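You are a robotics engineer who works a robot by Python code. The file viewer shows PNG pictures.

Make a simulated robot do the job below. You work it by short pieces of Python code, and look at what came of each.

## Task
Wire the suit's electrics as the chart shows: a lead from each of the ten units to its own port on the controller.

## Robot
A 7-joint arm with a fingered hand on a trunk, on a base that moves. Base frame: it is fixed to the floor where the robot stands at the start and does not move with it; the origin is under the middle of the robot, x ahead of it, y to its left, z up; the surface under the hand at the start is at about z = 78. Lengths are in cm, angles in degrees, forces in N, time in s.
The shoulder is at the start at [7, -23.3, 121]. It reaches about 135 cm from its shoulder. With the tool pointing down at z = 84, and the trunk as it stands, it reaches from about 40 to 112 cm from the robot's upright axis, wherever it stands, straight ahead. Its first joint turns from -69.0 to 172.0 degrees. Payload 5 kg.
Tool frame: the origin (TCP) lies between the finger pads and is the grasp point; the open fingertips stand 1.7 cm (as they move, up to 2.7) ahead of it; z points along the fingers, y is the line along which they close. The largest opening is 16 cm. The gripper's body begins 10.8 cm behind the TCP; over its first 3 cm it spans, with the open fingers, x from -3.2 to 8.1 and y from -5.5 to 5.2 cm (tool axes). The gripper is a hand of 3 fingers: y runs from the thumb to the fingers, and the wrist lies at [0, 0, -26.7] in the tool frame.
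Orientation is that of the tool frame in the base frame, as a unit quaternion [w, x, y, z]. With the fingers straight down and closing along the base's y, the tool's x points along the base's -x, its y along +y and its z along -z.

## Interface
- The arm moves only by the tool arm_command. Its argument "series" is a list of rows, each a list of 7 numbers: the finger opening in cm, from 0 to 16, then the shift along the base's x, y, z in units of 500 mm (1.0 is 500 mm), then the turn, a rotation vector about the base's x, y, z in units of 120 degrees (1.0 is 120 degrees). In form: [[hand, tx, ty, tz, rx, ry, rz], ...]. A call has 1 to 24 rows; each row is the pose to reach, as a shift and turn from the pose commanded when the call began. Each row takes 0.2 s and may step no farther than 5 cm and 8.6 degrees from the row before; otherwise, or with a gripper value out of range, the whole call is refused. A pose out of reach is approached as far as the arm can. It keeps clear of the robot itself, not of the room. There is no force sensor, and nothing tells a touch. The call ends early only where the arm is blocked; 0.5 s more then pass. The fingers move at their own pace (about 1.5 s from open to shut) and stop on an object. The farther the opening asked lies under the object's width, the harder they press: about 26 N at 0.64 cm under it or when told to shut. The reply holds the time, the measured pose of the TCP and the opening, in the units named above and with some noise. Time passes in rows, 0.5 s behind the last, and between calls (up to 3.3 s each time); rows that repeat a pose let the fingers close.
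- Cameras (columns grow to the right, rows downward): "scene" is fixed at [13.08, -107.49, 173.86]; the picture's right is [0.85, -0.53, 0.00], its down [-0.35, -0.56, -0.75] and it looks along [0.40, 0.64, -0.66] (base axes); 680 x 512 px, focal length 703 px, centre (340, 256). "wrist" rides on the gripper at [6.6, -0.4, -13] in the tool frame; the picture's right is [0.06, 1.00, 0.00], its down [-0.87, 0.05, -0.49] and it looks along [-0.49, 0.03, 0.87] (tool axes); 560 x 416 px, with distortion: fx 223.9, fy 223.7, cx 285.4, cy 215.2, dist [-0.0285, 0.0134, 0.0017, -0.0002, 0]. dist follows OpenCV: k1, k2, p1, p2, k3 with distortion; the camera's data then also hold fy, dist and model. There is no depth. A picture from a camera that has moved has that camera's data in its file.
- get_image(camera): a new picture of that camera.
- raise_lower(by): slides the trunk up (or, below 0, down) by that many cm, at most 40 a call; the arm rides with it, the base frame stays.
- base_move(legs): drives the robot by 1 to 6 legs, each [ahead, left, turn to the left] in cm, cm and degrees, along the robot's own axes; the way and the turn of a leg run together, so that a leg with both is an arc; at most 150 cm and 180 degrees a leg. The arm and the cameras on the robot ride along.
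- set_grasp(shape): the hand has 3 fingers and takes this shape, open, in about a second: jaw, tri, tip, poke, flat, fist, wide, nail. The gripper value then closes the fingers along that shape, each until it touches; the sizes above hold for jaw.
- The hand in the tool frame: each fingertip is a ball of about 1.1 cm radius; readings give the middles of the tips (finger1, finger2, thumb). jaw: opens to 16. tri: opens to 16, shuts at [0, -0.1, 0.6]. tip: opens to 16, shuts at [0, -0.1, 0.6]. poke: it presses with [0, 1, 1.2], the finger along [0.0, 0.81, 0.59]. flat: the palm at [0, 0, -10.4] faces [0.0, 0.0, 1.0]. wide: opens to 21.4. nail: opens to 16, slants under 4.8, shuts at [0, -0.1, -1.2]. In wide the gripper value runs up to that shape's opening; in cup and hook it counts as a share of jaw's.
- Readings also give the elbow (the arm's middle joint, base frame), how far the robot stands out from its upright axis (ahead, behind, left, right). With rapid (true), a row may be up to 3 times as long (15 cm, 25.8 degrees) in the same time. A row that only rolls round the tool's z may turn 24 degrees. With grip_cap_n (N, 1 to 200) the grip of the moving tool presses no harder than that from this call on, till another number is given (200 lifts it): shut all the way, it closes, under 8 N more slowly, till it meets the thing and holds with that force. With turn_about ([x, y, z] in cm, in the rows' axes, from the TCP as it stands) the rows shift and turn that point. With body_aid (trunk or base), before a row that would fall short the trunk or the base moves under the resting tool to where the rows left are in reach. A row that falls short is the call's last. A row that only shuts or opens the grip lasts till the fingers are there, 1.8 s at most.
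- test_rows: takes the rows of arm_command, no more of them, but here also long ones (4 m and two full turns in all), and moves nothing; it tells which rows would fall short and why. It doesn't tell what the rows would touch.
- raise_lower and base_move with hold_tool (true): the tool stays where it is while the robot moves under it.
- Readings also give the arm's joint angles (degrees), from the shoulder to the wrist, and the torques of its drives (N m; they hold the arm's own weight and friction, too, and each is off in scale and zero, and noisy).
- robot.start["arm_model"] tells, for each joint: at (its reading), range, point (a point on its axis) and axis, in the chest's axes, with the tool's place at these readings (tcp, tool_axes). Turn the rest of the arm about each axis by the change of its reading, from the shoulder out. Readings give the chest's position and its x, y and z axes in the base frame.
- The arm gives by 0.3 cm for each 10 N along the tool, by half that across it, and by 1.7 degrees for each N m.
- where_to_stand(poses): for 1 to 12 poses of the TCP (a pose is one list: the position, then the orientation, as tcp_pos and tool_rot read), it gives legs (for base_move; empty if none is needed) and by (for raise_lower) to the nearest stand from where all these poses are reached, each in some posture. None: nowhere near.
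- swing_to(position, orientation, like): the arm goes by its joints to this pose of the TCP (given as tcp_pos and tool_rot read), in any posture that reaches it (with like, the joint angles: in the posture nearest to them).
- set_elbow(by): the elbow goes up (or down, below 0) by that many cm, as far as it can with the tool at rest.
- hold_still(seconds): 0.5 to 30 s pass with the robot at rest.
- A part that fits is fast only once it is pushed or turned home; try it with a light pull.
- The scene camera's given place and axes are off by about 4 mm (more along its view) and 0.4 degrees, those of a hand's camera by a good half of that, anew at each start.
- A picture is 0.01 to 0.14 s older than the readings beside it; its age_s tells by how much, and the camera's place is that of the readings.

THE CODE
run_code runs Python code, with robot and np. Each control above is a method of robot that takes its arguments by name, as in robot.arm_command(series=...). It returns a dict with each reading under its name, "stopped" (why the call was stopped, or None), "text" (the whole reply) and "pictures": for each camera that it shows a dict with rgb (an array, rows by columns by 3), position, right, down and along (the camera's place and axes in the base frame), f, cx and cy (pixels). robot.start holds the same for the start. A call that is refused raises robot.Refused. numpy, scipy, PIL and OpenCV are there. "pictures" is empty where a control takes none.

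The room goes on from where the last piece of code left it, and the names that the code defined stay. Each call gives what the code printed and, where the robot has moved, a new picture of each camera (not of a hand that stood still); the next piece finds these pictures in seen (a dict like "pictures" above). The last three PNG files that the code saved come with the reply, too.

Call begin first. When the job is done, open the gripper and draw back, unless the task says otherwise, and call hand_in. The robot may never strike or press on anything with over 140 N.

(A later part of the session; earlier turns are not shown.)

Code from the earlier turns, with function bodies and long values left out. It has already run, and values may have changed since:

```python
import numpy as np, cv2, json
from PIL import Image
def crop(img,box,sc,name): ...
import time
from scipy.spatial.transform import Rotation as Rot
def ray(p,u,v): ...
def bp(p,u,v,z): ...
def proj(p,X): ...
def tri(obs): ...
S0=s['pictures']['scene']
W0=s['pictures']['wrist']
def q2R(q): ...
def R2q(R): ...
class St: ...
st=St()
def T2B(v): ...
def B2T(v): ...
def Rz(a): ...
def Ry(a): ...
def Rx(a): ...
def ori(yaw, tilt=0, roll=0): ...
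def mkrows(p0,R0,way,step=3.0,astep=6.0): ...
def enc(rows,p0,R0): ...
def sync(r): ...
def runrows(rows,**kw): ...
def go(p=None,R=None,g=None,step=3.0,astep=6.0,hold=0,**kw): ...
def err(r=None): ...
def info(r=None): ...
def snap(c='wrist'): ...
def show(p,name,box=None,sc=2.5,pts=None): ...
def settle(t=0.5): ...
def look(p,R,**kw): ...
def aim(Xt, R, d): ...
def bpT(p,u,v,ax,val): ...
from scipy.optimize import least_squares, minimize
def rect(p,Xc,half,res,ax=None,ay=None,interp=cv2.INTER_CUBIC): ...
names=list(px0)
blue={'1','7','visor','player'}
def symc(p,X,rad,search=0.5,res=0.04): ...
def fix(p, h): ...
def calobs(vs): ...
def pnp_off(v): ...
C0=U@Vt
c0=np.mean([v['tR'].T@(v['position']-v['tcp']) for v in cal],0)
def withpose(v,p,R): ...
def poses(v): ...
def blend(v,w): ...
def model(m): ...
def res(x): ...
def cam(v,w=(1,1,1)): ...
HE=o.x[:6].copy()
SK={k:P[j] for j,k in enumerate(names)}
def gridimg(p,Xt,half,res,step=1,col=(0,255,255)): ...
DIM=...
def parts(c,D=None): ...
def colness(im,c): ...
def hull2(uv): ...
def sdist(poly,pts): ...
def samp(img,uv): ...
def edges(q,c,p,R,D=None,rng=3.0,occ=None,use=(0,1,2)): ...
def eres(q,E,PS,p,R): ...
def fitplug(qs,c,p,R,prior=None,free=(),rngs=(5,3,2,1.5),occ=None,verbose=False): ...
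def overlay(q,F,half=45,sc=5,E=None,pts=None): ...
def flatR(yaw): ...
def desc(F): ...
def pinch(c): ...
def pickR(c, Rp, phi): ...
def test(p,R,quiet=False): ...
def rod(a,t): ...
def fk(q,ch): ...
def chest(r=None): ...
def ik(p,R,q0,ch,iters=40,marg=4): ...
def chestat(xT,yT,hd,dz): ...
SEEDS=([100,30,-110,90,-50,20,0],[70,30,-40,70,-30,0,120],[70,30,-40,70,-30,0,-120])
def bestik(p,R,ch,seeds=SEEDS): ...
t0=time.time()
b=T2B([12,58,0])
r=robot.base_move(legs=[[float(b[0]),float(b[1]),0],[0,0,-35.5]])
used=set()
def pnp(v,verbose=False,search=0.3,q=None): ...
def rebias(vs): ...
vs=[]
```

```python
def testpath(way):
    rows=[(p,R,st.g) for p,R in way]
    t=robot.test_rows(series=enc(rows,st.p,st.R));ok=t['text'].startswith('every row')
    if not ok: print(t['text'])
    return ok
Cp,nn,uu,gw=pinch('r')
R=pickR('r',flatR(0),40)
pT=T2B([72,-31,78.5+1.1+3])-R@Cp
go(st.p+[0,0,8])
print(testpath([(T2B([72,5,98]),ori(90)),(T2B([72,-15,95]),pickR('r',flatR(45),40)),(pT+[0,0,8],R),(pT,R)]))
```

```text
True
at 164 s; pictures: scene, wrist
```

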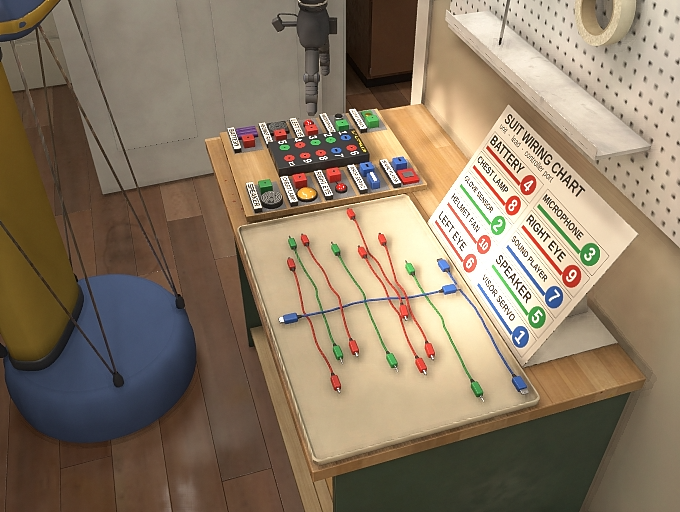

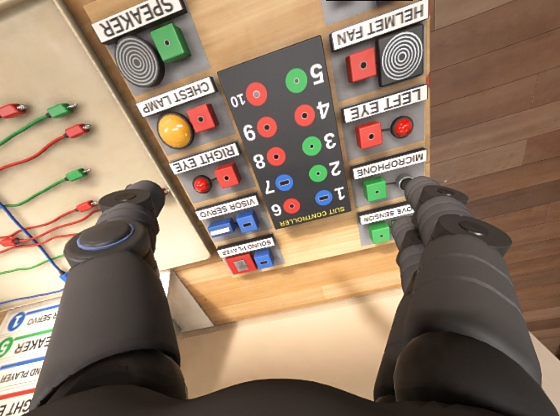

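```python
way=[(T2B([72,5,98]),pickR('r',flatR(100),30)),(T2B([72,-15,95]),pickR('r',flatR(45),40)),(pT+[0,0,8],R),(pT,R)]
if testpath(way):
    robot.set_grasp(shape='tip');st.g=16
    for p_,R_ in way: go(p_,R_,g=1.8);info()
r=settle();print(r['text'])
sv=snap('scene');u=proj(sv,st.p);show(sv,'a.png',(u[0]-130,u[1]-120,u[0]+60,u[1]+50),6)
```

```text
t 167.7 T [71.936  5.091 97.76 ] err [-0.037  0.105 -0.24 ] [0.072 0.136 0.199] w 1.73 J [88.4, 48.8, -112.2, 87.3, -61.3, 29.4, 75.4] elb [29.39, -26.2, 147.92]
t 170.2 T [ 72.092 -15.137  94.99 ] err [ 0.052 -0.156 -0.01 ] [0.374 0.173 0.306] w 1.78 J [70.7, 66.7, -96.1, 82.2, -37.9, 25.2, 110.5] elb [10.95, -25.46, 142.23]
t 173.0 T [ 71.988 -30.735  91.44 ] err [-0.192  0.068 -0.038] [ 0.292 -0.145  0.26 ] w 1.78 J [59.5, 70.5, -88.1, 81.2, -22.3, 2.0, 143.0] elb [5.88, -23.99, 140.11]
t 174.2 T [ 72.078 -30.762  83.54 ] err [-0.112  0.018  0.062] [ 0.185 -0.154  0.224] w 1.78 J [55.4, 66.0, -90.2, 74.5, -16.3, 4.0, 142.0] elb [8.89, -23.7, 136.07]
time: 174.7
tcp_pos: [61.25, -49.05, 83.48]
tool_rot: [0.118, 0.936, 0.083, 0.321]
grip_width: 1.78
shape: tip
fingertips: [[1.46, 2.03, 0.64], [-1.56, 1.96, 0.55], [0.0, -2.1, 0.55]]
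joint angles: [55.4, 65.9, -90.2, 74.4, -16.3, 4.0, 142.0]
joint torques: [29.96, 27.72, 16.59, 1.43, 2.49, 0.38, -0.09]
elbow: [9.38, -23.93, 136.15]
trunk travel left (down, up): [-90.2, 3.8]
robot x, y, heading: [26.89, 52.54, -34.4]
stands out: [90.4, 28.0, 28.0, 81.6]
chest position: [26.66, 51.31, 151.06]
chest axes: [[0.8243, -0.5662, -0.0037], [0.5662, 0.8242, 0.0063], [-0.0005, -0.0072, 1.0]]
at 175 s; pictures: scene, wrist, a.png
```

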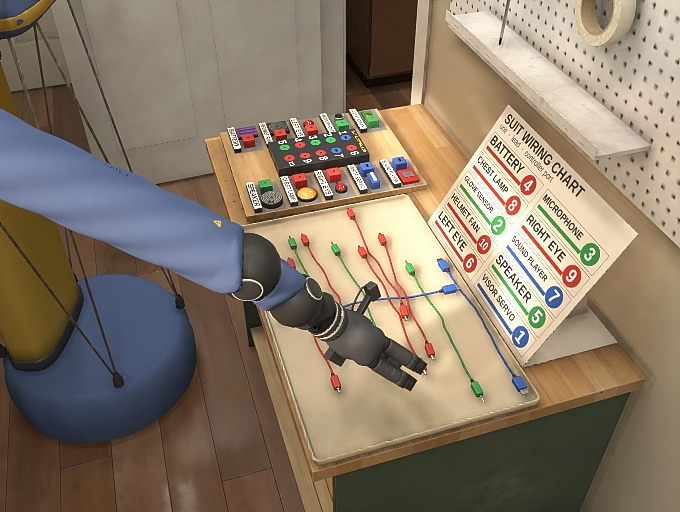

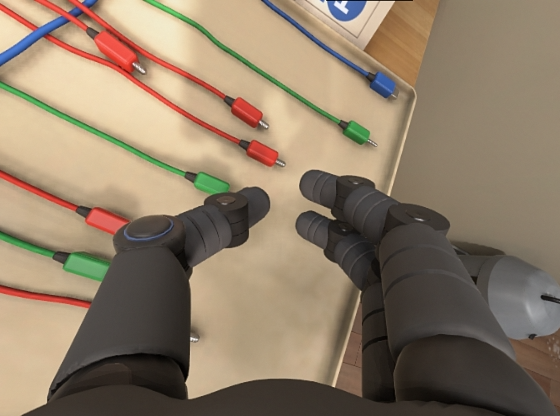

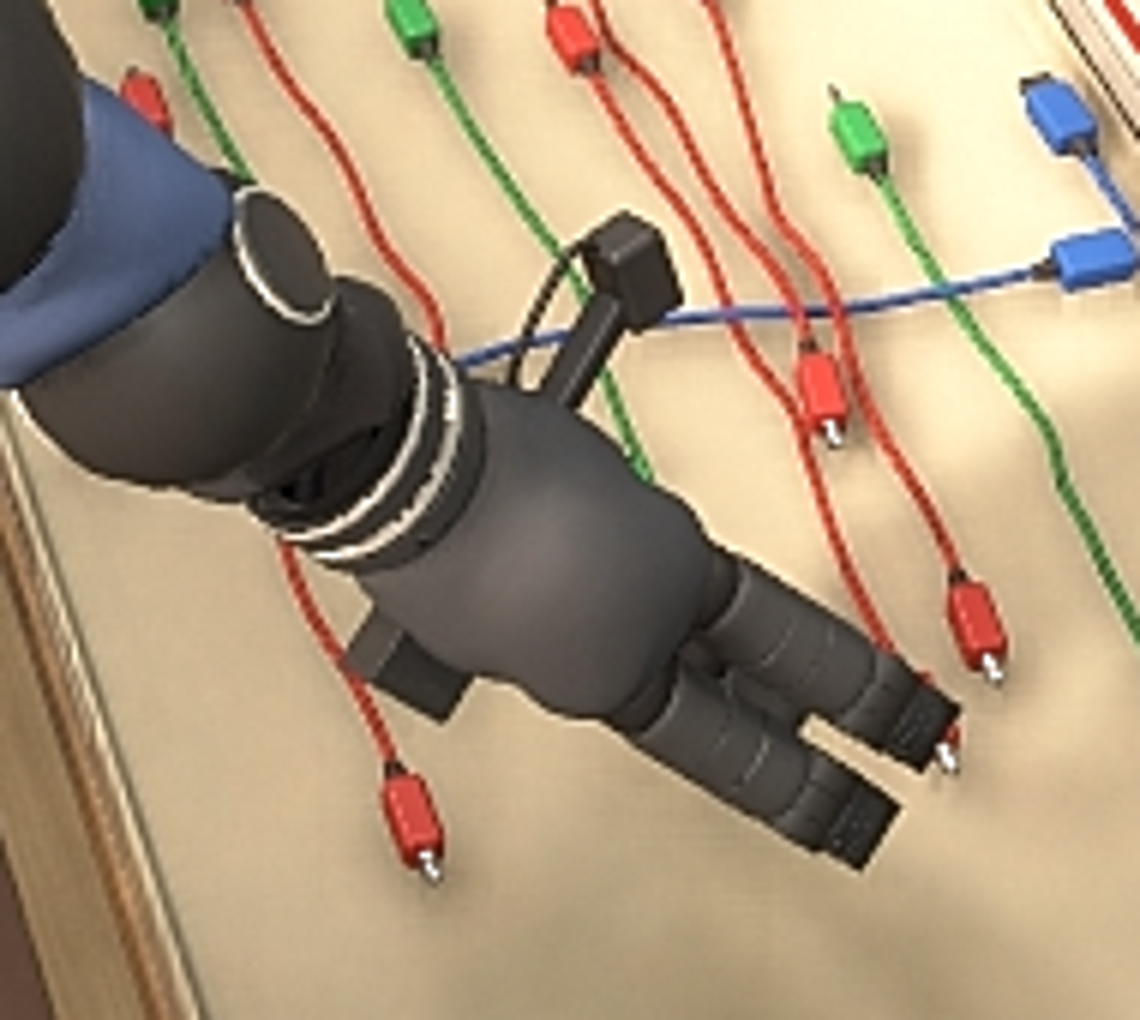

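```python
def jac(r):
    p,R,P,A=fk(r['joint angles'],chest(r));return np.vstack([np.cross(A,p-P).T/100,A.T])
def wrench(r,r0):
    J=jac(r)[:3];dt=np.array(r['joint torques'])-np.array(r0['joint torques'])
    w=np.array([1,1,1,1,2,3,3.])
    return B2T(-np.linalg.lstsq(J.T*w[:,None],dt*w,rcond=None)[0])
base=T2B([72,-34,78.5+1.1])-R@Cp
go(base+[0,0,2.0]);r0=go(base+[0,0,1.2],step=0.4)
for h in [0.9,0.7,0.5,0.35,0.2,0.1,0.0,-0.1,-0.2]:
    r=go(base+[0,0,h]);f=wrench(r,r0)
    print(h,'err',err()[0],'F',f,r['joint torques'],r['fingertips'])
    if f[2]>20: break
v=snap();show(v,'a.png',(120,100,440,340),4)
go(base+[0,0,2.0]);
```

```text
0.9 err [-0.049 -0.062 -0.118] F [ 0.538  0.067 -0.26 ] [30.75, 28.02, 15.41, 0.54, 2.72, 0.7, 0.2] [[1.46, 2.03, 0.64], [-1.56, 1.96, 0.55], [0.0, -2.1, 0.55]]
0.7 err [ 0.031 -0.002  0.082] F [-0.406 -0.537  1.167] [30.55, 26.54, 14.57, 1.72, 2.5, 0.68, 0.16] [[1.46, 2.03, 0.64], [-1.56, 1.96, 0.55], [0.0, -2.1, 0.55]]
0.5 err [-0.049 -0.042 -0.048] F [ 0.972 -0.285  0.35 ] [29.51, 27.98, 15.11, 1.05, 2.58, 0.68, 0.23] [[1.46, 2.03, 0.64], [-1.56, 1.96, 0.55], [0.0, -2.1, 0.55]]
0.35 err [-0.069 -0.022  0.012] F [-0.022 -0.436  2.606] [29.43, 26.47, 13.37, 1.4, 2.01, 0.6, 0.24] [[1.46, 2.03, 0.64], [-1.56, 1.96, 0.55], [0.0, -2.1, 0.55]]
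0.2 err [-0.059 -0.002  0.142] F [-0.406  1.227  4.925] [27.73, 27.14, 12.75, -0.17, 1.94, 0.21, 0.12] [[1.46, 2.03, 0.64], [-1.56, 1.96, 0.55], [-0.02, -2.01, 0.5]]
0.1 err [-0.069  0.018  0.222] F [-1.726  2.252  6.774] [28.18, 26.34, 12.71, -1.19, 1.23, -0.07, -0.07] [[1.46, 2.03, 0.64], [-1.56, 1.96, 0.55], [-0.02, -2.01, 0.5]]
0.0 err [-0.069 -0.002  0.322] F [-1.884  2.567 10.501] [24.22, 25.73, 11.43, -1.9, 0.96, -0.12, -0.1] [[1.46, 2.03, 0.64], [-1.56, 1.96, 0.55], [-0.02, -2.01, 0.5]]
-0.1 err [-0.059 -0.002  0.412] F [0.382 1.688 8.679] [25.48, 27.04, 9.03, -0.62, 0.75, -0.17, -0.07] [[1.46, 2.03, 0.64], [-1.56, 1.96, 0.55], [-0.05, -1.98, 0.34]]
-0.2 err [-0.029 -0.022  0.402] F [-3.729  3.808 14.199] [23.78, 24.55, 9.77, -2.04, 0.35, -0.69, 0.04] [[1.46, 2.03, 0.64], [-1.56, 1.96, 0.55], [-0.05, -1.98, 0.34]]
at 181 s; pictures: scene, wrist, a.png
```

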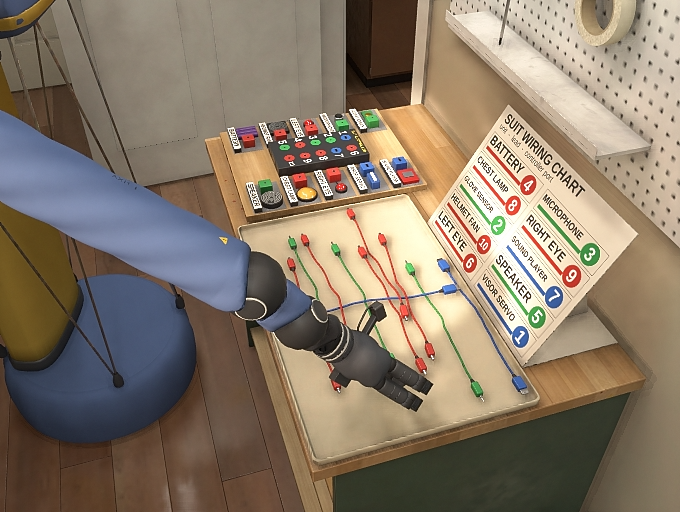

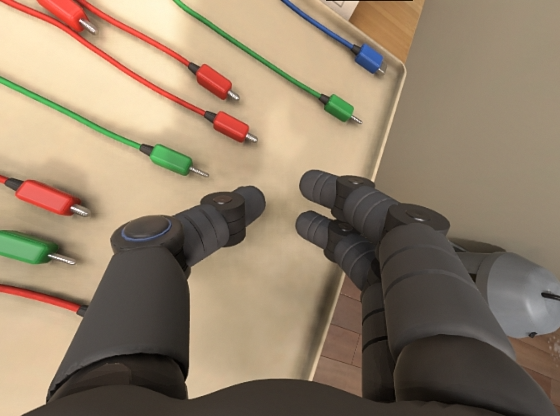

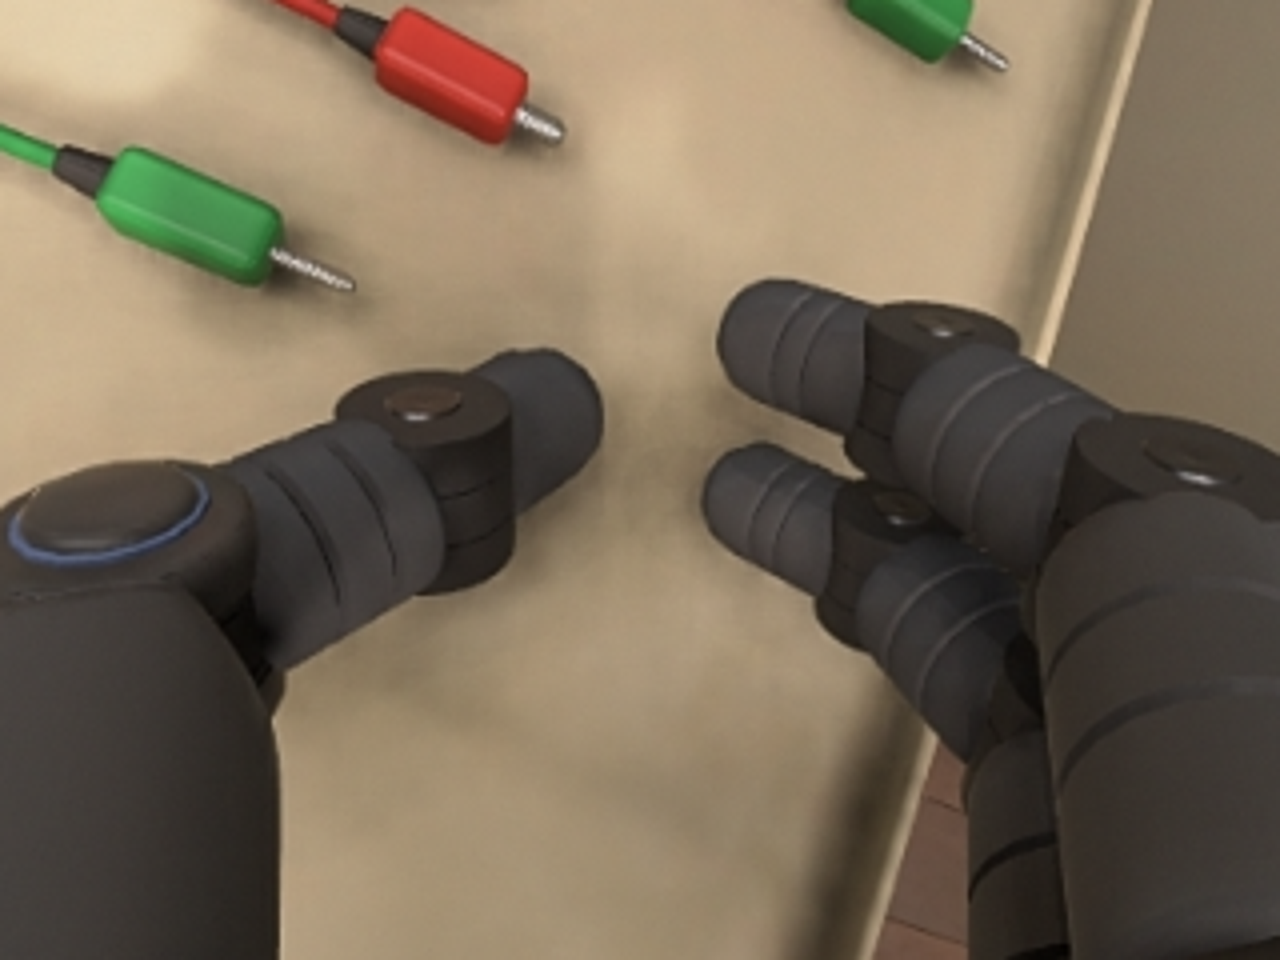

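```python
def fcaps(tips):
    out=[]
    for i,t in enumerate(np.array(tips)):
        sg=-1 if i==2 else 1
        j1=t+[0,sg*1.1,-2.0];j2=np.array([t[0],t[1]*0.6+sg*3.6,-3.6]);j3=np.array([t[0],sg*3.5,-10])
        r=1.15 if i==2 else 1.0
        out+=[(t,j1,r),(j1,j1,r+0.45),(j1,j2,r+0.2),(j2,j3,r+0.45)]
    return out
CMT=fix(dict(position=c0,right=C0[:,0],down=C0[:,1],along=C0[:,2],**{k:W0[k] for k in('f','fy','cx','cy','dist')}),HE)
def fmask(tips,pad=0.08):
    m=np.zeros((416,560),np.uint8)
    for a,b,r in fcaps(tips):
        for t in np.linspace(0,1,7):
            X=a+(b-a)*t;u=proj(CMT,X);d=(X-CMT['position'])@CMT['along']
            if d>2: cv2.circle(m,(int(round(u[0])),int(round(u[1]))),int(round(224*(r+pad)/d)),1,-1)
    return m
def mkocc(v):
    m=fmask(v['read']['fingertips']);im=v['rgb'].astype(int);dark=((im.max(-1)<125)&(im.max(-1)-im.min(-1)<32))
    mm=cv2.dilate((m&dark).astype(np.uint8),np.ones((5,5),np.uint8))
    return lambda uv,X:mm[np.clip(np.round(uv[:,1]).astype(int),0,415),np.clip(np.round(uv[:,0]).astype(int),0,559)]>0
def here():
    r=settle(0.5); v=snap(); v['tcp']=np.array(r['tcp_pos']); v['tR']=q2R(r['tool_rot']); v['read']={k:r[k] for k in ('fingertips','grip_width','joint angles','joint torques')}
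    return v
ZF=78.51
def flatprior(c,zf=None,sz=0.05,sp=2.,sr=2.):
    z=(ZF if zf is None else zf)+DIM[c]['h']/2
    return lambda p,R:np.array([(p[2]-z)/sz,R[2,2]/np.radians(sp),R[2,0]/np.radians(sr)])
def yawof(R): a=B2T(R[:,2]);return np.degrees(np.arctan2(a[1],a[0]))
def graspose(c,F,phi,back=0.7,h=0.0,zf=None):
    Rp=flatR(yawof(F['R']));R=pickR(c,Rp,phi);X=F['p']-back*Rp[:,2];X[2]=(ZF if zf is None else zf)+1.1+h
    return X-R@pinch(c)[0],R
go(st.p+[0,0,10])
go(T2B([78,-10,94]),pickR('r',flatR(45),35))
F={'p':T2B([82.4,5.5,79.16]),'R':flatR(82),'c':'r'}
pg,Rg=graspose('r',F,35)
go(pg+[0,0,6],Rg,g=5);v1=here();info()
F=fitplug([cam(v1)],'r',F['p'],F['R'],prior=flatprior('r'),rngs=(10,6,3,2,1.5),occ=[mkocc(v1)]);print(desc(F))
im=v1['rgb'].copy();cs,_=cv2.findContours(fmask(v1['read']['fingertips']),cv2.RETR_LIST,cv2.CHAIN_APPROX_NONE);cv2.drawContours(im,cs,-1,(0,255,255),1);show(im,'b.png',sc=2)
Image.fromarray(overlay(cam(v1),F,60,5,F['Es'][0])).save('a.png')
```

```text
t 187.2 T [82.195  5.152 86.43 ] err [ 0.112  0.016 -0.038] [ 0.213  0.043 -0.252] w 4.89 J [75.3, 40.7, -107.5, 67.8, -48.6, 32.4, 85.9] elb [35.89, -23.08, 138.72]
c [81.67   5.666 79.145] yaw 87.0 pitch 0.1 roll -1.8 n [94] mad 0.06
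at 187 s; pictures: scene, wrist, b.png, a.png
```

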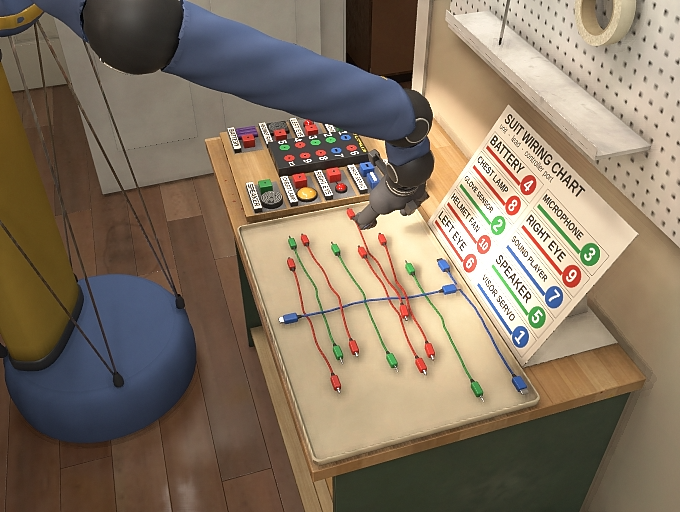

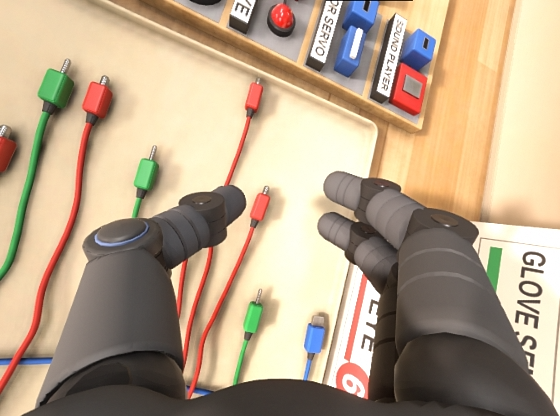

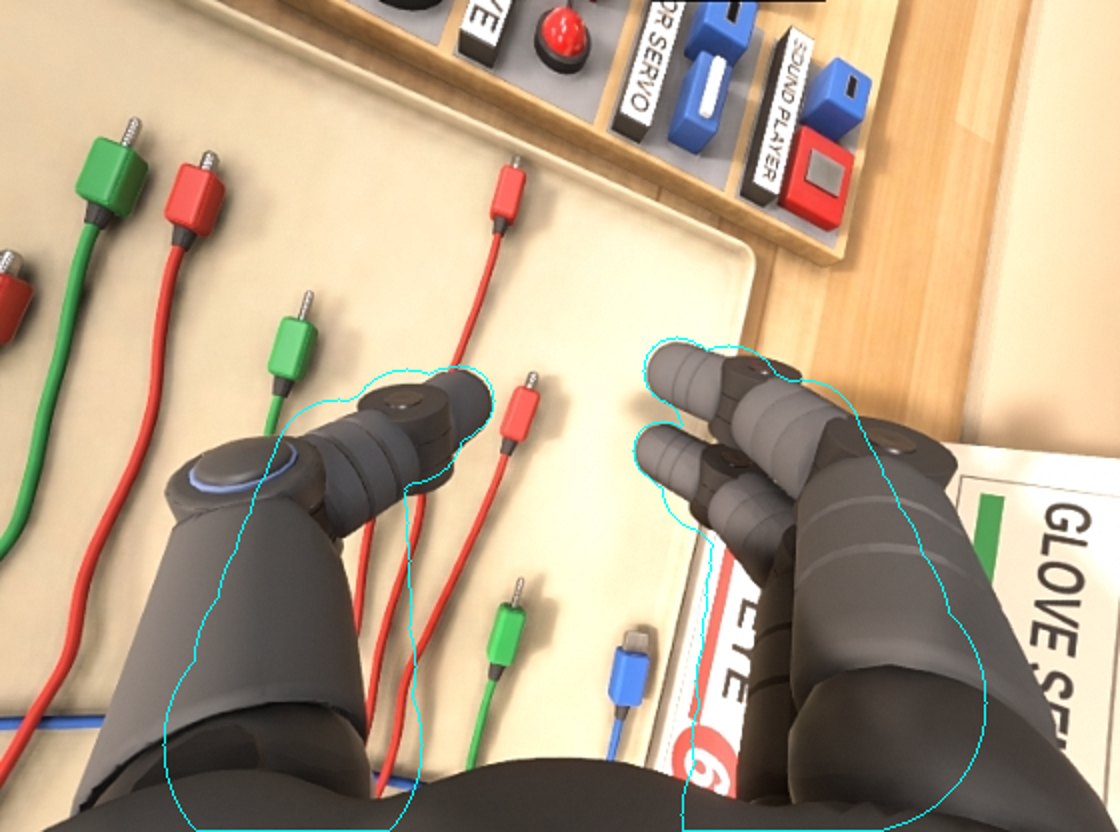

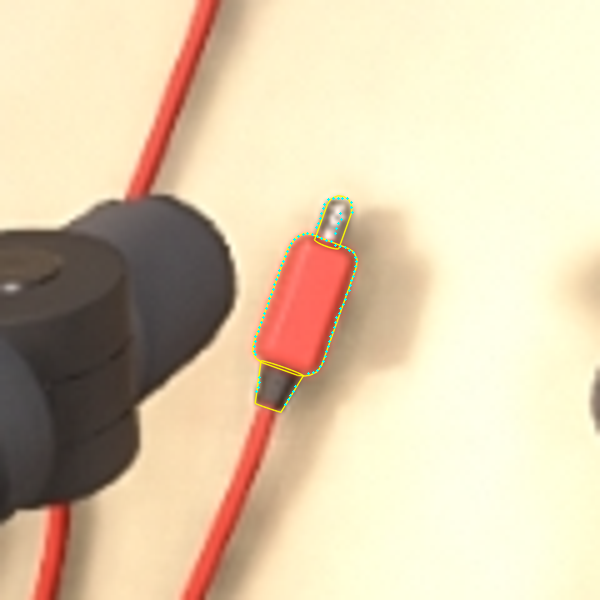

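```python
def fcaps(tips):
    out=[]
    for i,t in enumerate(np.array(tips)):
        sg=-1 if i==2 else 1
        j1=t+[0,sg*1.5,-1.5];j2=np.array([t[0],t[1]*0.7+sg*4.2,-4.0]);j3=np.array([t[0],sg*4.0,-10])
        r=1.15 if i==2 else 1.0
        out+=[(t,j1,r),(j1,j1,r+0.5),(j1,j2,r+0.25),(j2,j3,r+0.5)]
    return out
pg,Rg=graspose('r',F,35)
go(pg+[0,0,2.2],Rg,g=2.0,hold=2);v2=here()
F=fitplug([cam(v1),cam(v2)],'r',F['p'],F['R'],prior=flatprior('r'),rngs=(3,2,1.5),occ=[mkocc(v1),mkocc(v2)]);print(desc(F))
pg,Rg=graspose('r',F,35)
r0=go(pg+[0,0,1.2],Rg,step=0.5)
for h in [0.7,0.5,0.35,0.2]:
    r=go(pg+[0,0,h]);f=wrench(r,r0);print(h,err()[0],f,r['fingertips'])
    if f[2]>4: break
v3=here()
Image.fromarray(np.hstack([overlay(cam(v),F,60,5) for v in (v2,v3)])).save('a.png')
```

```text
c [81.656  5.672 79.096] yaw 86.8 pitch 0.2 roll -3.0 n [95, 97] mad 0.13
0.7 [ 0.017 -0.026 -0.028] [-1.045 -0.669  4.47 ] [[1.49, 1.96, 0.65], [-1.48, 2.05, 0.62], [0.01, -2.3, 0.41]]
at 191 s; pictures: scene, wrist, a.png
```

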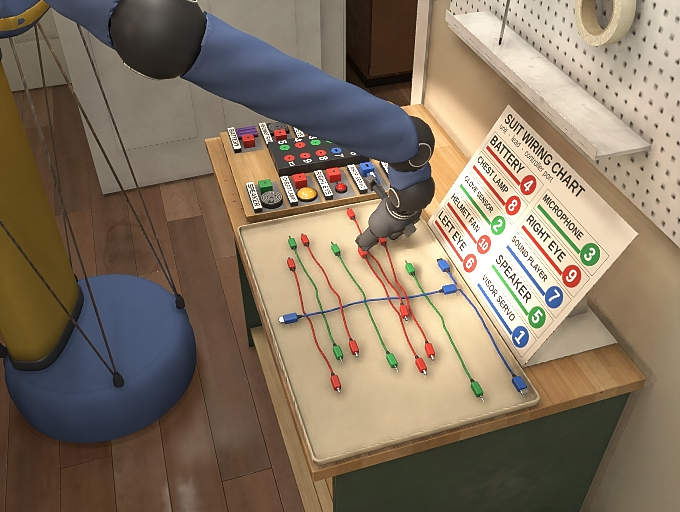

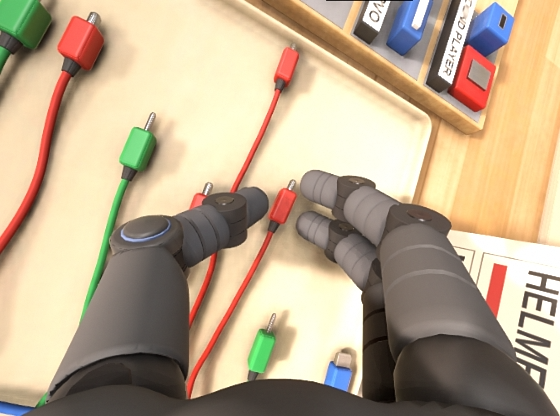

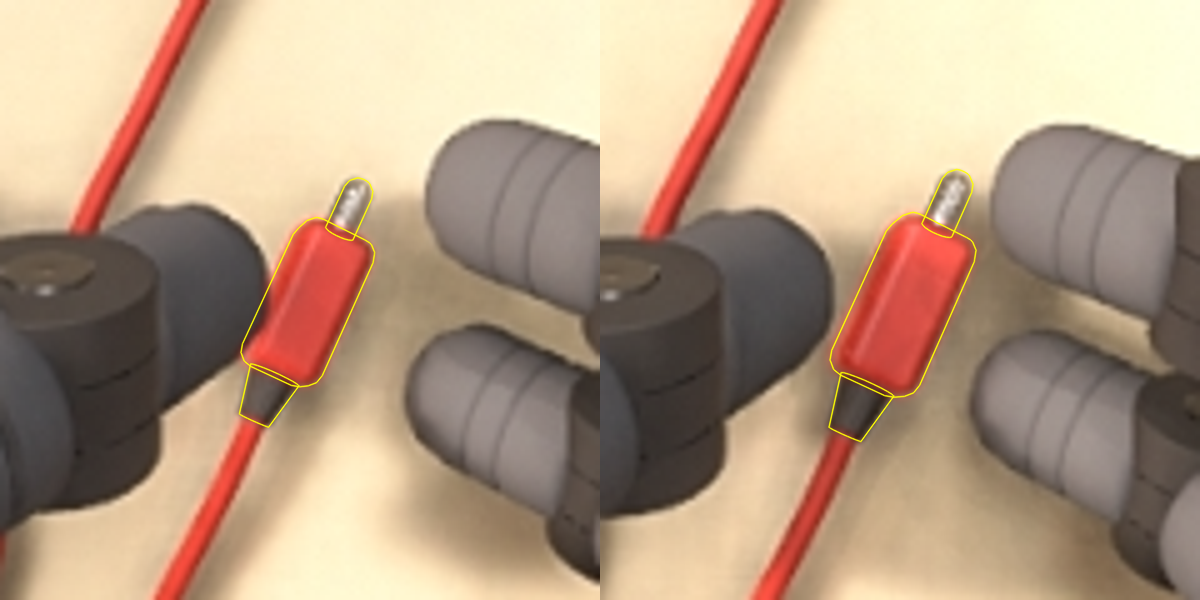

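```python
for h in [0.45,0.3,0.15]:
    r=go(pg+[0,0,h]);f=wrench(r,r0);print(h,err()[0],f,r['fingertips'])
def inhand(v,c,p,R,prior=None,rngs=(5,3,2,1.5)):
    q=dict(CMT);q['rgb']=v['rgb'];q.pop('f32',None)
    F=fitplug([q],c,p,R,prior=prior,rngs=rngs,occ=[mkocc(v)]);F['q']=q;return F
def hdesc(F,v=None):
    C,n,u,g=pinch(F['c']);a=F['R'][:,2]
    if v is not None: t=np.array(v['read']['fingertips']);C=(t[1]+t[2])/2
    l=F['R'].T@(C-F['p'])
    return 'theta %.1f skew %.1f roll %.1f pinch in plug frame %s n %s mad %.2f sd %s'%(np.degrees(np.arctan2(a[2],a@u)),np.degrees(np.arcsin(a@n)),np.degrees(np.arcsin(F['R'][:,1]@n)),l,F['n'],F['mad'],F['sd'])
vb=here();pt,Rt=blend(vb,(1,1,1));ph=Rt.T@(F['p']-pt);Rh=Rt.T@F['R']
H0=inhand(vb,'r',ph,Rh);print('open',hdesc(H0,vb))
r=go(g=0.5,hold=4,grip_cap_n=10);print(r['grip_width'],r['fingertips'],err()[0])
vc=here();H1=inhand(vc,'r',H0['p'],H0['R']);print('shut',hdesc(H1,vc))
r=go(st.p+[0,0,2.5],step=0.5);print(r['grip_width'],r['fingertips'])
vd=here();H2=inhand(vd,'r',H1['p'],H1['R']);print('lift',hdesc(H2,vd))
Image.fromarray(np.hstack([overlay(H['q'],H,45,5,H['Es'][0]) for H in (H0,H1,H2)])).save('a.png')
```

```text
0.45 [-0.153 -0.046  0.002] [-1.496 -0.903  2.209] [[1.49, 1.96, 0.65], [-1.48, 2.05, 0.62], [0.01, -2.3, 0.41]]
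0.3 [-0.173 -0.056  0.112] [-1.96  -2.02   6.468] [[1.49, 1.96, 0.65], [-1.48, 2.05, 0.62], [0.05, -2.1, 0.42]]
0.15 [-0.173 -0.076  0.282] [-3.646 -0.368 11.011] [[1.49, 1.96, 0.65], [-1.48, 2.05, 0.62], [-0.03, -2.07, 0.49]]
open theta 35.9 skew -0.4 roll -3.8 pinch in plug frame [-0.01   1.131 -0.804] n [124] mad 0.10 sd [0.062 0.009 0.141 0.069 0.011 0.033]
0.79 [[1.5, 0.75, 0.36], [-1.51, 1.37, 0.61], [-0.06, -1.19, 0.33]] [ 0.037 -0.086  0.032]
shut theta 64.1 skew 4.9 roll 23.2 pinch in plug frame [ 0.291  0.733 -1.28 ] n [8] mad 0.02 sd [1.702 0.19  2.805 0.526 0.337 0.981]
0.56 [[1.51, 1.32, 0.58], [-1.52, 1.13, 0.61], [0.06, -1.34, 0.46]]
lift theta 42.4 skew 2.8 roll 81.3 pinch in plug frame [ 3.428  0.251 -1.359] n [68] mad 0.06 sd [0.138 0.028 0.304 0.016 0.173 0.057]
at 197 s; pictures: scene, wrist, a.png
```

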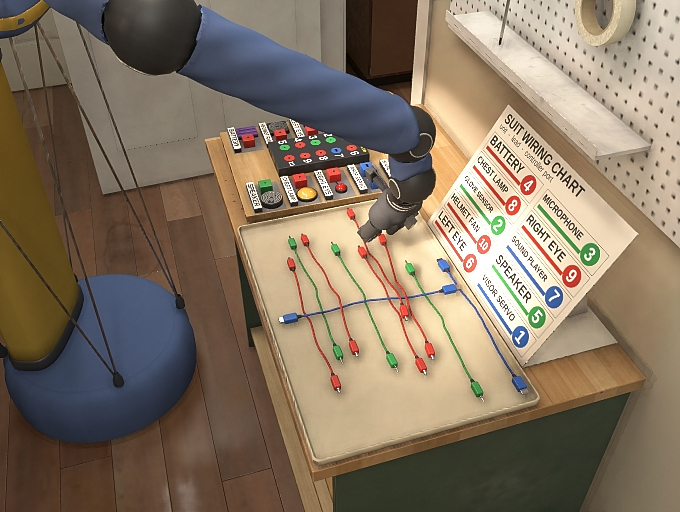

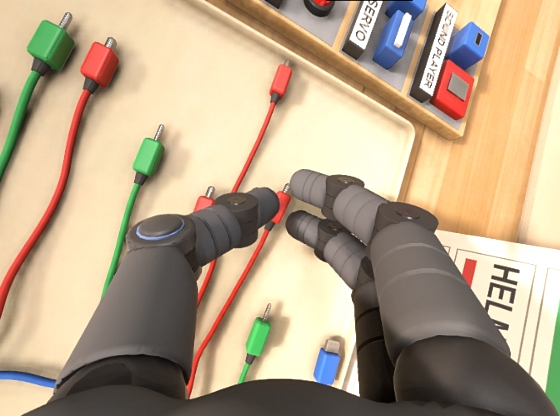

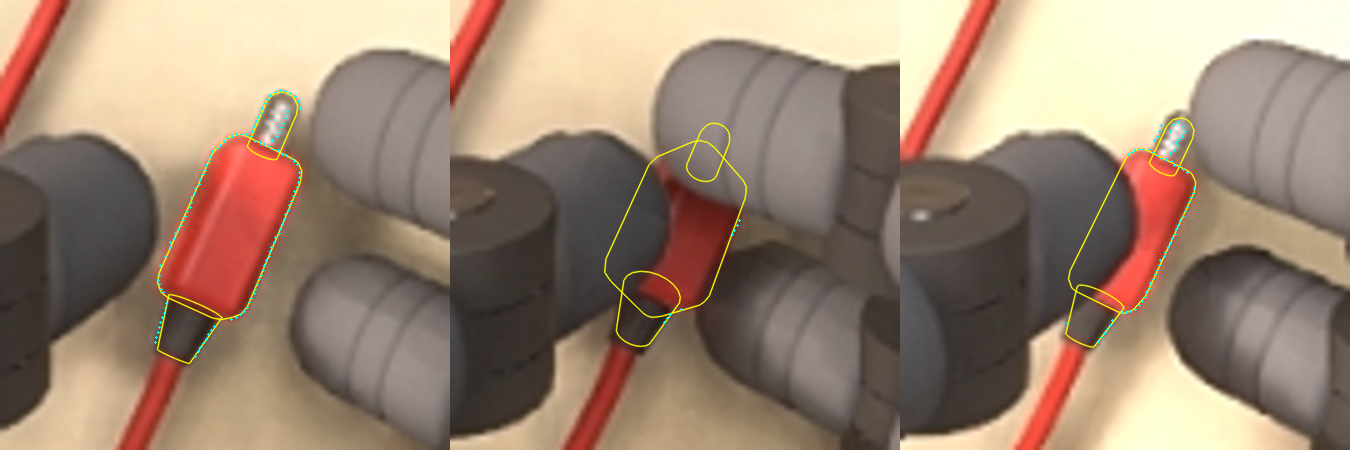

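```python
go(st.p+[0,0,3]);go(st.p+[0,0,17],g=1.2,grip_cap_n=200)
Xs=S0['position']+36*S0['along']
# tool x along the view, tool z toward picture right/down
xs=-S0['along'];zs=S0['right']*0.8+S0['down']*0.6
for nm,zs in (('right',S0['right']),('rd',S0['right']*0.7071+S0['down']*0.7071),('down',S0['down'])):
  for sg in (1,-1):
    xs=sg*S0['along'];Rs=np.c_[xs,np.cross(zs,xs),zs];U,_,Vt=np.linalg.svd(Rs);Rs=U@Vt
    b=bestik(Xs,Rs,chest());print(nm,sg,b and (b[0],b[1]),test(Xs,Rs,True))
info()
```

```text
right 1 (np.float64(50.04386861520524), array([ 53.481,  88.222, -50.969,  52.044,  -3.218,  38.715,  45.592])) True
right -1 (np.float64(36.11539909585328), array([ 108.752,   88.502, -110.885,   52.05 ,    2.787,   38.729, -129.178])) True
rd 1 (np.float64(32.00473260760105), array([116.459,  83.548, -94.331,  61.337, -51.995, -12.852,  37.567])) True
rd -1 (np.float64(36.236636417534754), array([ 61.268,  43.386,  45.572,  64.167, -38.575, -78.763, 133.715])) True
down 1 (np.float64(27.33762010657634), array([ 84.236,  47.741, -22.474,  31.752,  56.662, -86.093, -98.409])) False
down -1 (np.float64(20.263291536998935), array([ 74.808,  54.74 , -15.919,  46.595,   2.866, -94.737, 132.169])) False
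t 199.5 T [ 81.313   5.115 102.97 ] err [-0.103 -0.116 -0.148] [-0.037  0.309  0.219] w 1.23 J [89.2, 45.3, -109.3, 78.9, -57.7, 35.7, 87.3] elb [32.47, -25.46, 148.6]
at 200 s; pictures: scene, wrist
```

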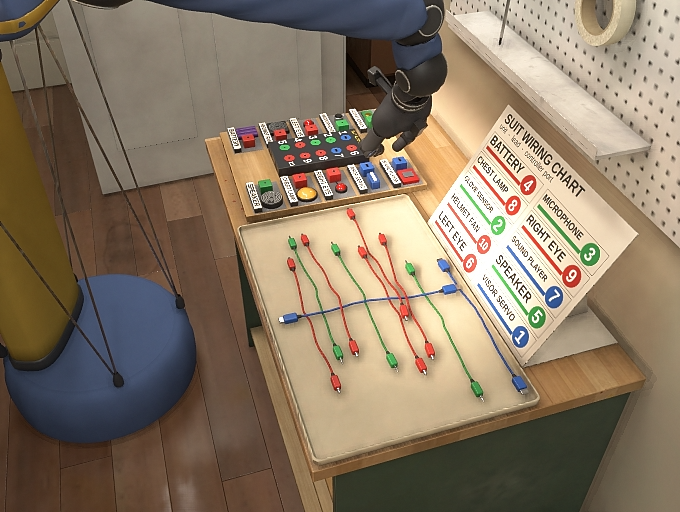

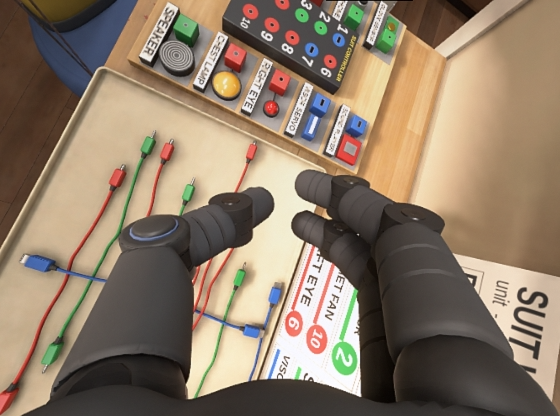

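```python
zs=S0['right']*0.7071+S0['down']*0.7071;xs=S0['along'];Rs=np.c_[xs,np.cross(zs,xs),zs];U,_,Vt=np.linalg.svd(Rs);Rs=U@Vt
go(T2B([70,-5,120]),step=4);go(Xs,Rs,step=4);info()
def toolview(sv,plane='yz',half=(7,4.5),res=0.02,ctr=(0,0,-2)):
    p,R=st.p,st.R
    ax,ay=(R[:,1],-R[:,2]) if plane=='yz' else (R[:,0],-R[:,2])
    im=rect(sv,p+R@np.array(ctr,float),half,res,ax,ay).copy()
    im=(255*(im/255.)**0.55).astype(np.uint8)
    for y in range(-6,7):
        for z in range(-6,3): cv2.circle(im,(int(round((y+half[0])/res)),int(round((z-ctr[2]+half[1])/res))),2 if y==0 or z==0 else 1,(0,255,255),-1)
    return im
r=settle();print(r['fingertips']);a1=toolview(snap('scene'))
robot.set_grasp(shape='nail');st.g=16;go(g=1.2,hold=4);r=settle();print(r['fingertips']);a2=toolview(snap('scene'))
go(g=2.4,hold=2);r=settle();print(r['fingertips']);a3=toolview(snap('scene'))
go(R=Rs@Rz(90),g=1.2);r=settle();a4=toolview(snap('scene'),'xz')
Image.fromarray(np.vstack([np.hstack([a1,a2]),np.hstack([a3,a4])])).save('a.png')
```

```text
t 207.0 T [ 49.308 -74.326 149.99 ] err [ 0.07  -0.208 -0.121] [-0.008 -0.151  0.12 ] w 1.23 J [133.6, 83.0, -113.2, 62.6, -51.7, -11.5, 40.1] elb [-5.2, -21.01, 156.07]
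[[1.5, 1.61, 0.62], [-1.54, 1.66, 0.68], [0.07, -1.78, 0.51]]
[[1.47, 1.54, -1.21], [-1.48, 1.7, -1.18], [0.01, -1.82, -1.38]]
[[1.44, 2.15, -1.21], [-1.45, 2.13, -1.25], [0.01, -2.37, -1.33]]
at 219 s; pictures: scene, wrist, a.png
```

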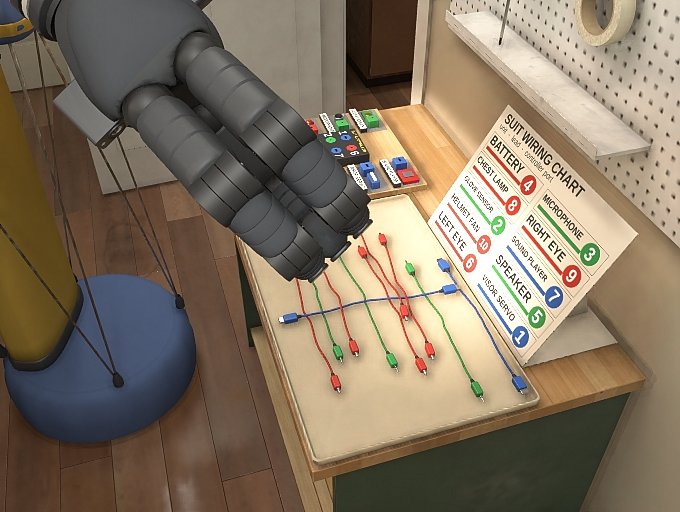

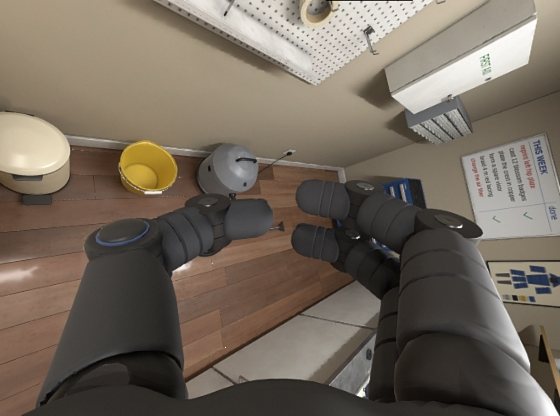

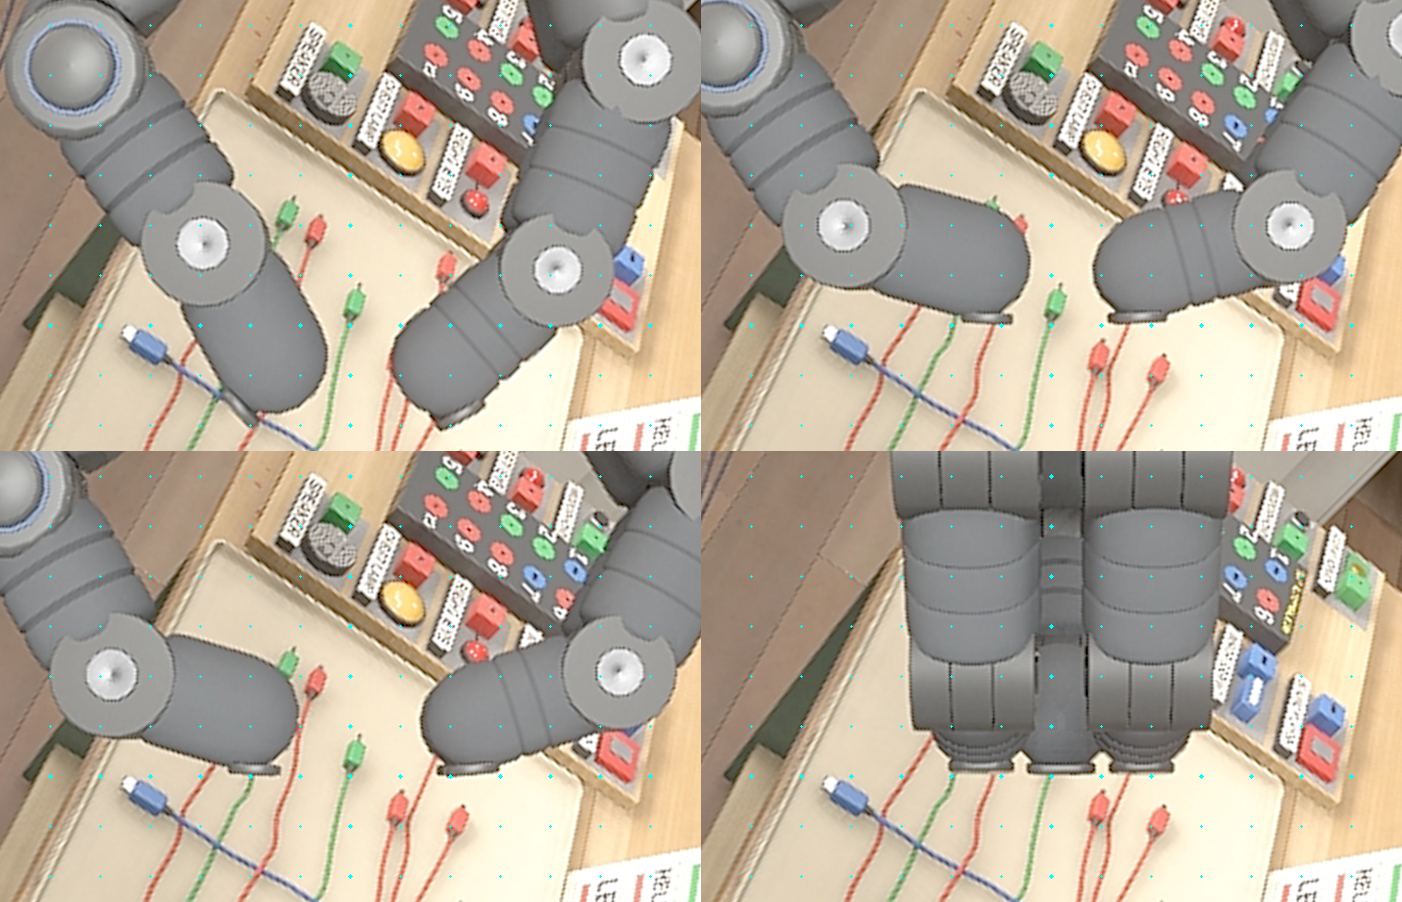

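```python
robot.set_grasp(shape='tip');st.g=16
go(R=Rs,g=5);go(T2B([70,-5,120]),pickR('r',flatR(90),35),step=4)
F={'p':T2B([78.9,15.3,79.16]),'R':flatR(88),'c':'r'}
F=fitplug([cam(v1),cam(v2)],'r',F['p'],F['R'],prior=flatprior('r'),rngs=(10,6,3,2,1.5));print(desc(F))
pg,Rg=graspose('r',F,58,back=0.55)
print(testpath([(pg+[0,0,10],Rg),(pg,Rg)]))
go(pg+[0,0,10],Rg);go(pg+[0,0,4],Rg,g=3);v1=here();info()
F=fitplug([cam(v1)],'r',F['p'],F['R'],prior=flatprior('r'),rngs=(4,3,2,1.5),occ=[mkocc(v1)]);print(desc(F))
Image.fromarray(overlay(cam(v1),F,60,5,F['Es'][0])).save('a.png')
```

```text
c [77.953 15.849 79.132] yaw 93.6 pitch 0.6 roll -0.3 n [105, 126] mad 0.20
True
t 232.9 T [77.771 15.163 84.3  ] err [ 0.018 -0.039 -0.205] [-0.001 -0.045 -0.043] w 3.06 J [70.0, 36.2, -110.1, 62.4, -44.2, 56.7, 76.3] elb [38.39, -20.91, 133.16]
c [77.965 15.811 79.139] yaw 92.7 pitch -0.9 roll -1.5 n [117] mad 0.06
at 233 s; pictures: scene, wrist, a.png
```

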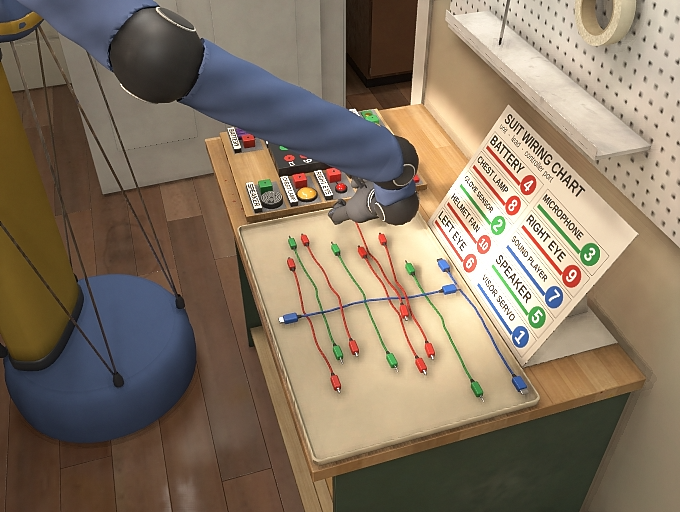

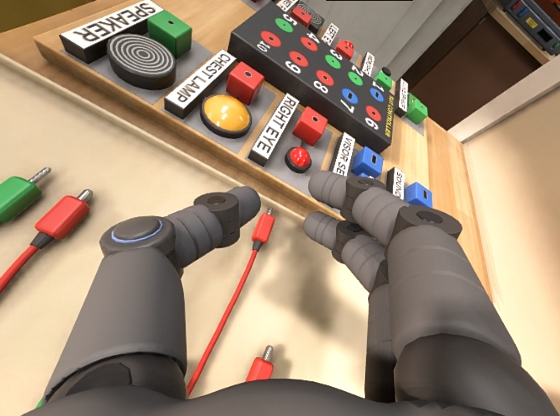

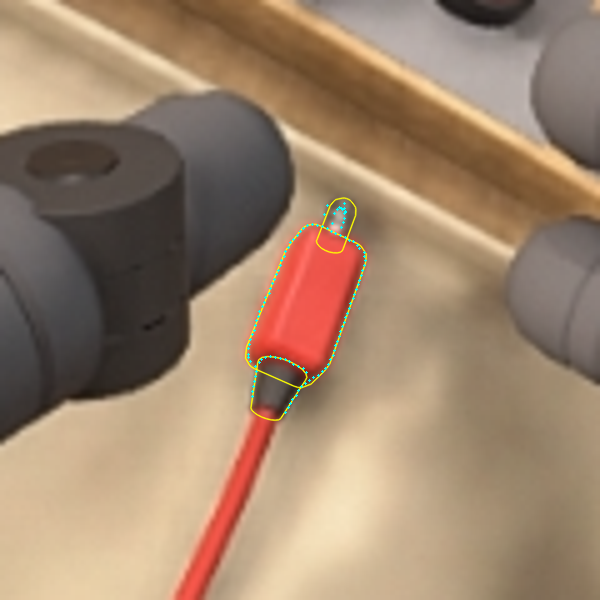

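```python
pg,Rg=graspose('r',F,58,back=0.55)
go(pg+[0,0,2],Rg,g=1.8,step=1,hold=2);r0=go(pg+[0,0,1.2],Rg,step=0.5)
for h in [0.8,0.6,0.45,0.3,0.15,0.0]:
    r=go(pg+[0,0,h]);f=wrench(r,r0);print(h,err()[0],f,r['fingertips'])
    if f[2]>6 and err()[0][2]>0.1: break
vb=here();pt,Rt=blend(vb,(0,1,1));ph=Rt.T@(F['p']-pt);Rh=Rt.T@F['R']
print('expected',hdesc(dict(F,p=ph,R=Rh),vb))
H0=inhand(vb,'r',ph,Rh);print('open',hdesc(H0,vb))
Image.fromarray(overlay(H0['q'],H0,60,5,H0['Es'][0])).save('a.png')
```

```text
0.8 [-0.114 -0.105 -0.185] [ 0.669  0.539 -1.227] [[1.49, 1.85, 0.62], [-1.48, 1.88, 0.58], [0.09, -2.09, 0.49]]
0.6 [-0.064 -0.115  0.005] [0.322 0.221 0.696] [[1.49, 1.85, 0.62], [-1.48, 1.88, 0.58], [0.09, -2.09, 0.49]]
0.45 [-0.064 -0.095 -0.015] [ 1.125  0.544 -0.629] [[1.49, 1.85, 0.62], [-1.48, 1.88, 0.58], [0.09, -2.09, 0.49]]
0.3 [-0.044 -0.125 -0.025] [ 0.137 -0.717 -0.682] [[1.49, 1.85, 0.62], [-1.48, 1.88, 0.58], [0.09, -2.09, 0.49]]
0.15 [ 0.036 -0.125  0.105] [-0.546 -1.664  3.482] [[1.49, 1.85, 0.62], [-1.48, 1.88, 0.58], [0.09, -2.09, 0.49]]
0.0 [-0.114 -0.095  0.145] [-2.493 -1.266  6.251] [[1.49, 1.85, 0.62], [-1.48, 1.88, 0.58], [0.04, -2.01, 0.38]]
expected theta 59.1 skew 0.4 roll -1.8 pinch in plug frame [ 0.101  0.737 -0.686] n [117] mad 0.06 sd [0.016 0.027 0.048 0.02  0.008 0.021]
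open theta 57.0 skew -0.9 roll -3.3 pinch in plug frame [ 0.115  1.224 -0.955] n [118] mad 0.17 sd [0.069 0.008 0.135 0.028 0.01  0.032]
at 239 s; pictures: scene, wrist, a.png
```

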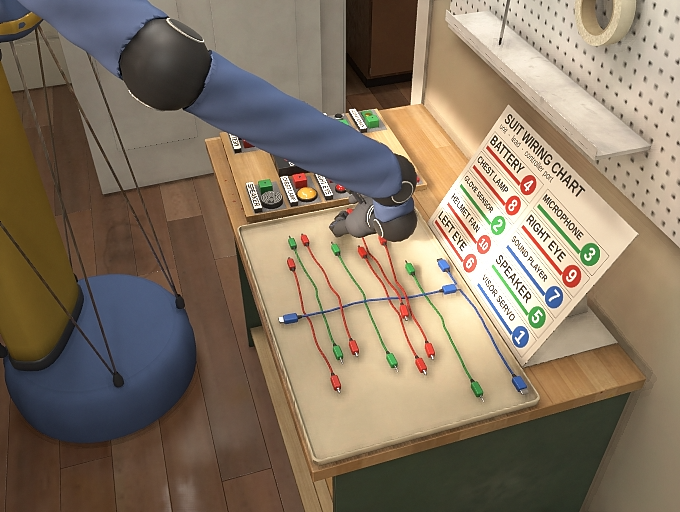

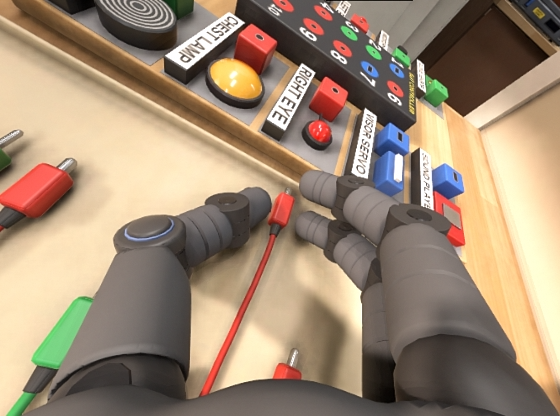

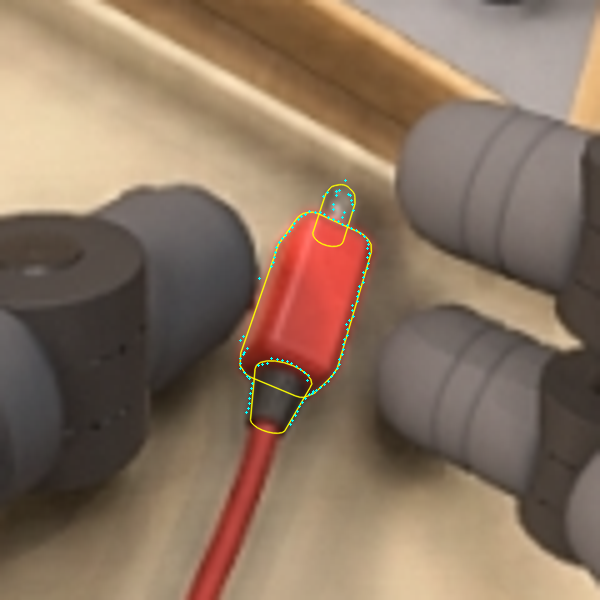

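```python
r=go(g=0.5,hold=4,grip_cap_n=10);print(r['grip_width'],r['fingertips'],err()[0],wrench(r,r0))
vc=here()
r=go(st.p+[0,0,2.5],step=0.5);print(r['grip_width'],r['fingertips'])
vd=here()
box=(230,150,340,260)
Image.fromarray(np.hstack([show(v,None,box,4.2) for v in (vb,vc,vd)])).save('a.png')
```

```text
0.76 [[1.58, 1.18, 0.45], [-1.45, 1.54, 0.62], [-0.05, -1.42, 0.38]] [-0.084 -0.115 -0.045] [ 1.195 -1.189  0.983]
0.73 [[1.58, 1.18, 0.45], [-1.45, 1.54, 0.62], [-0.05, -1.42, 0.38]]
at 243 s; pictures: scene, wrist, a.png
```

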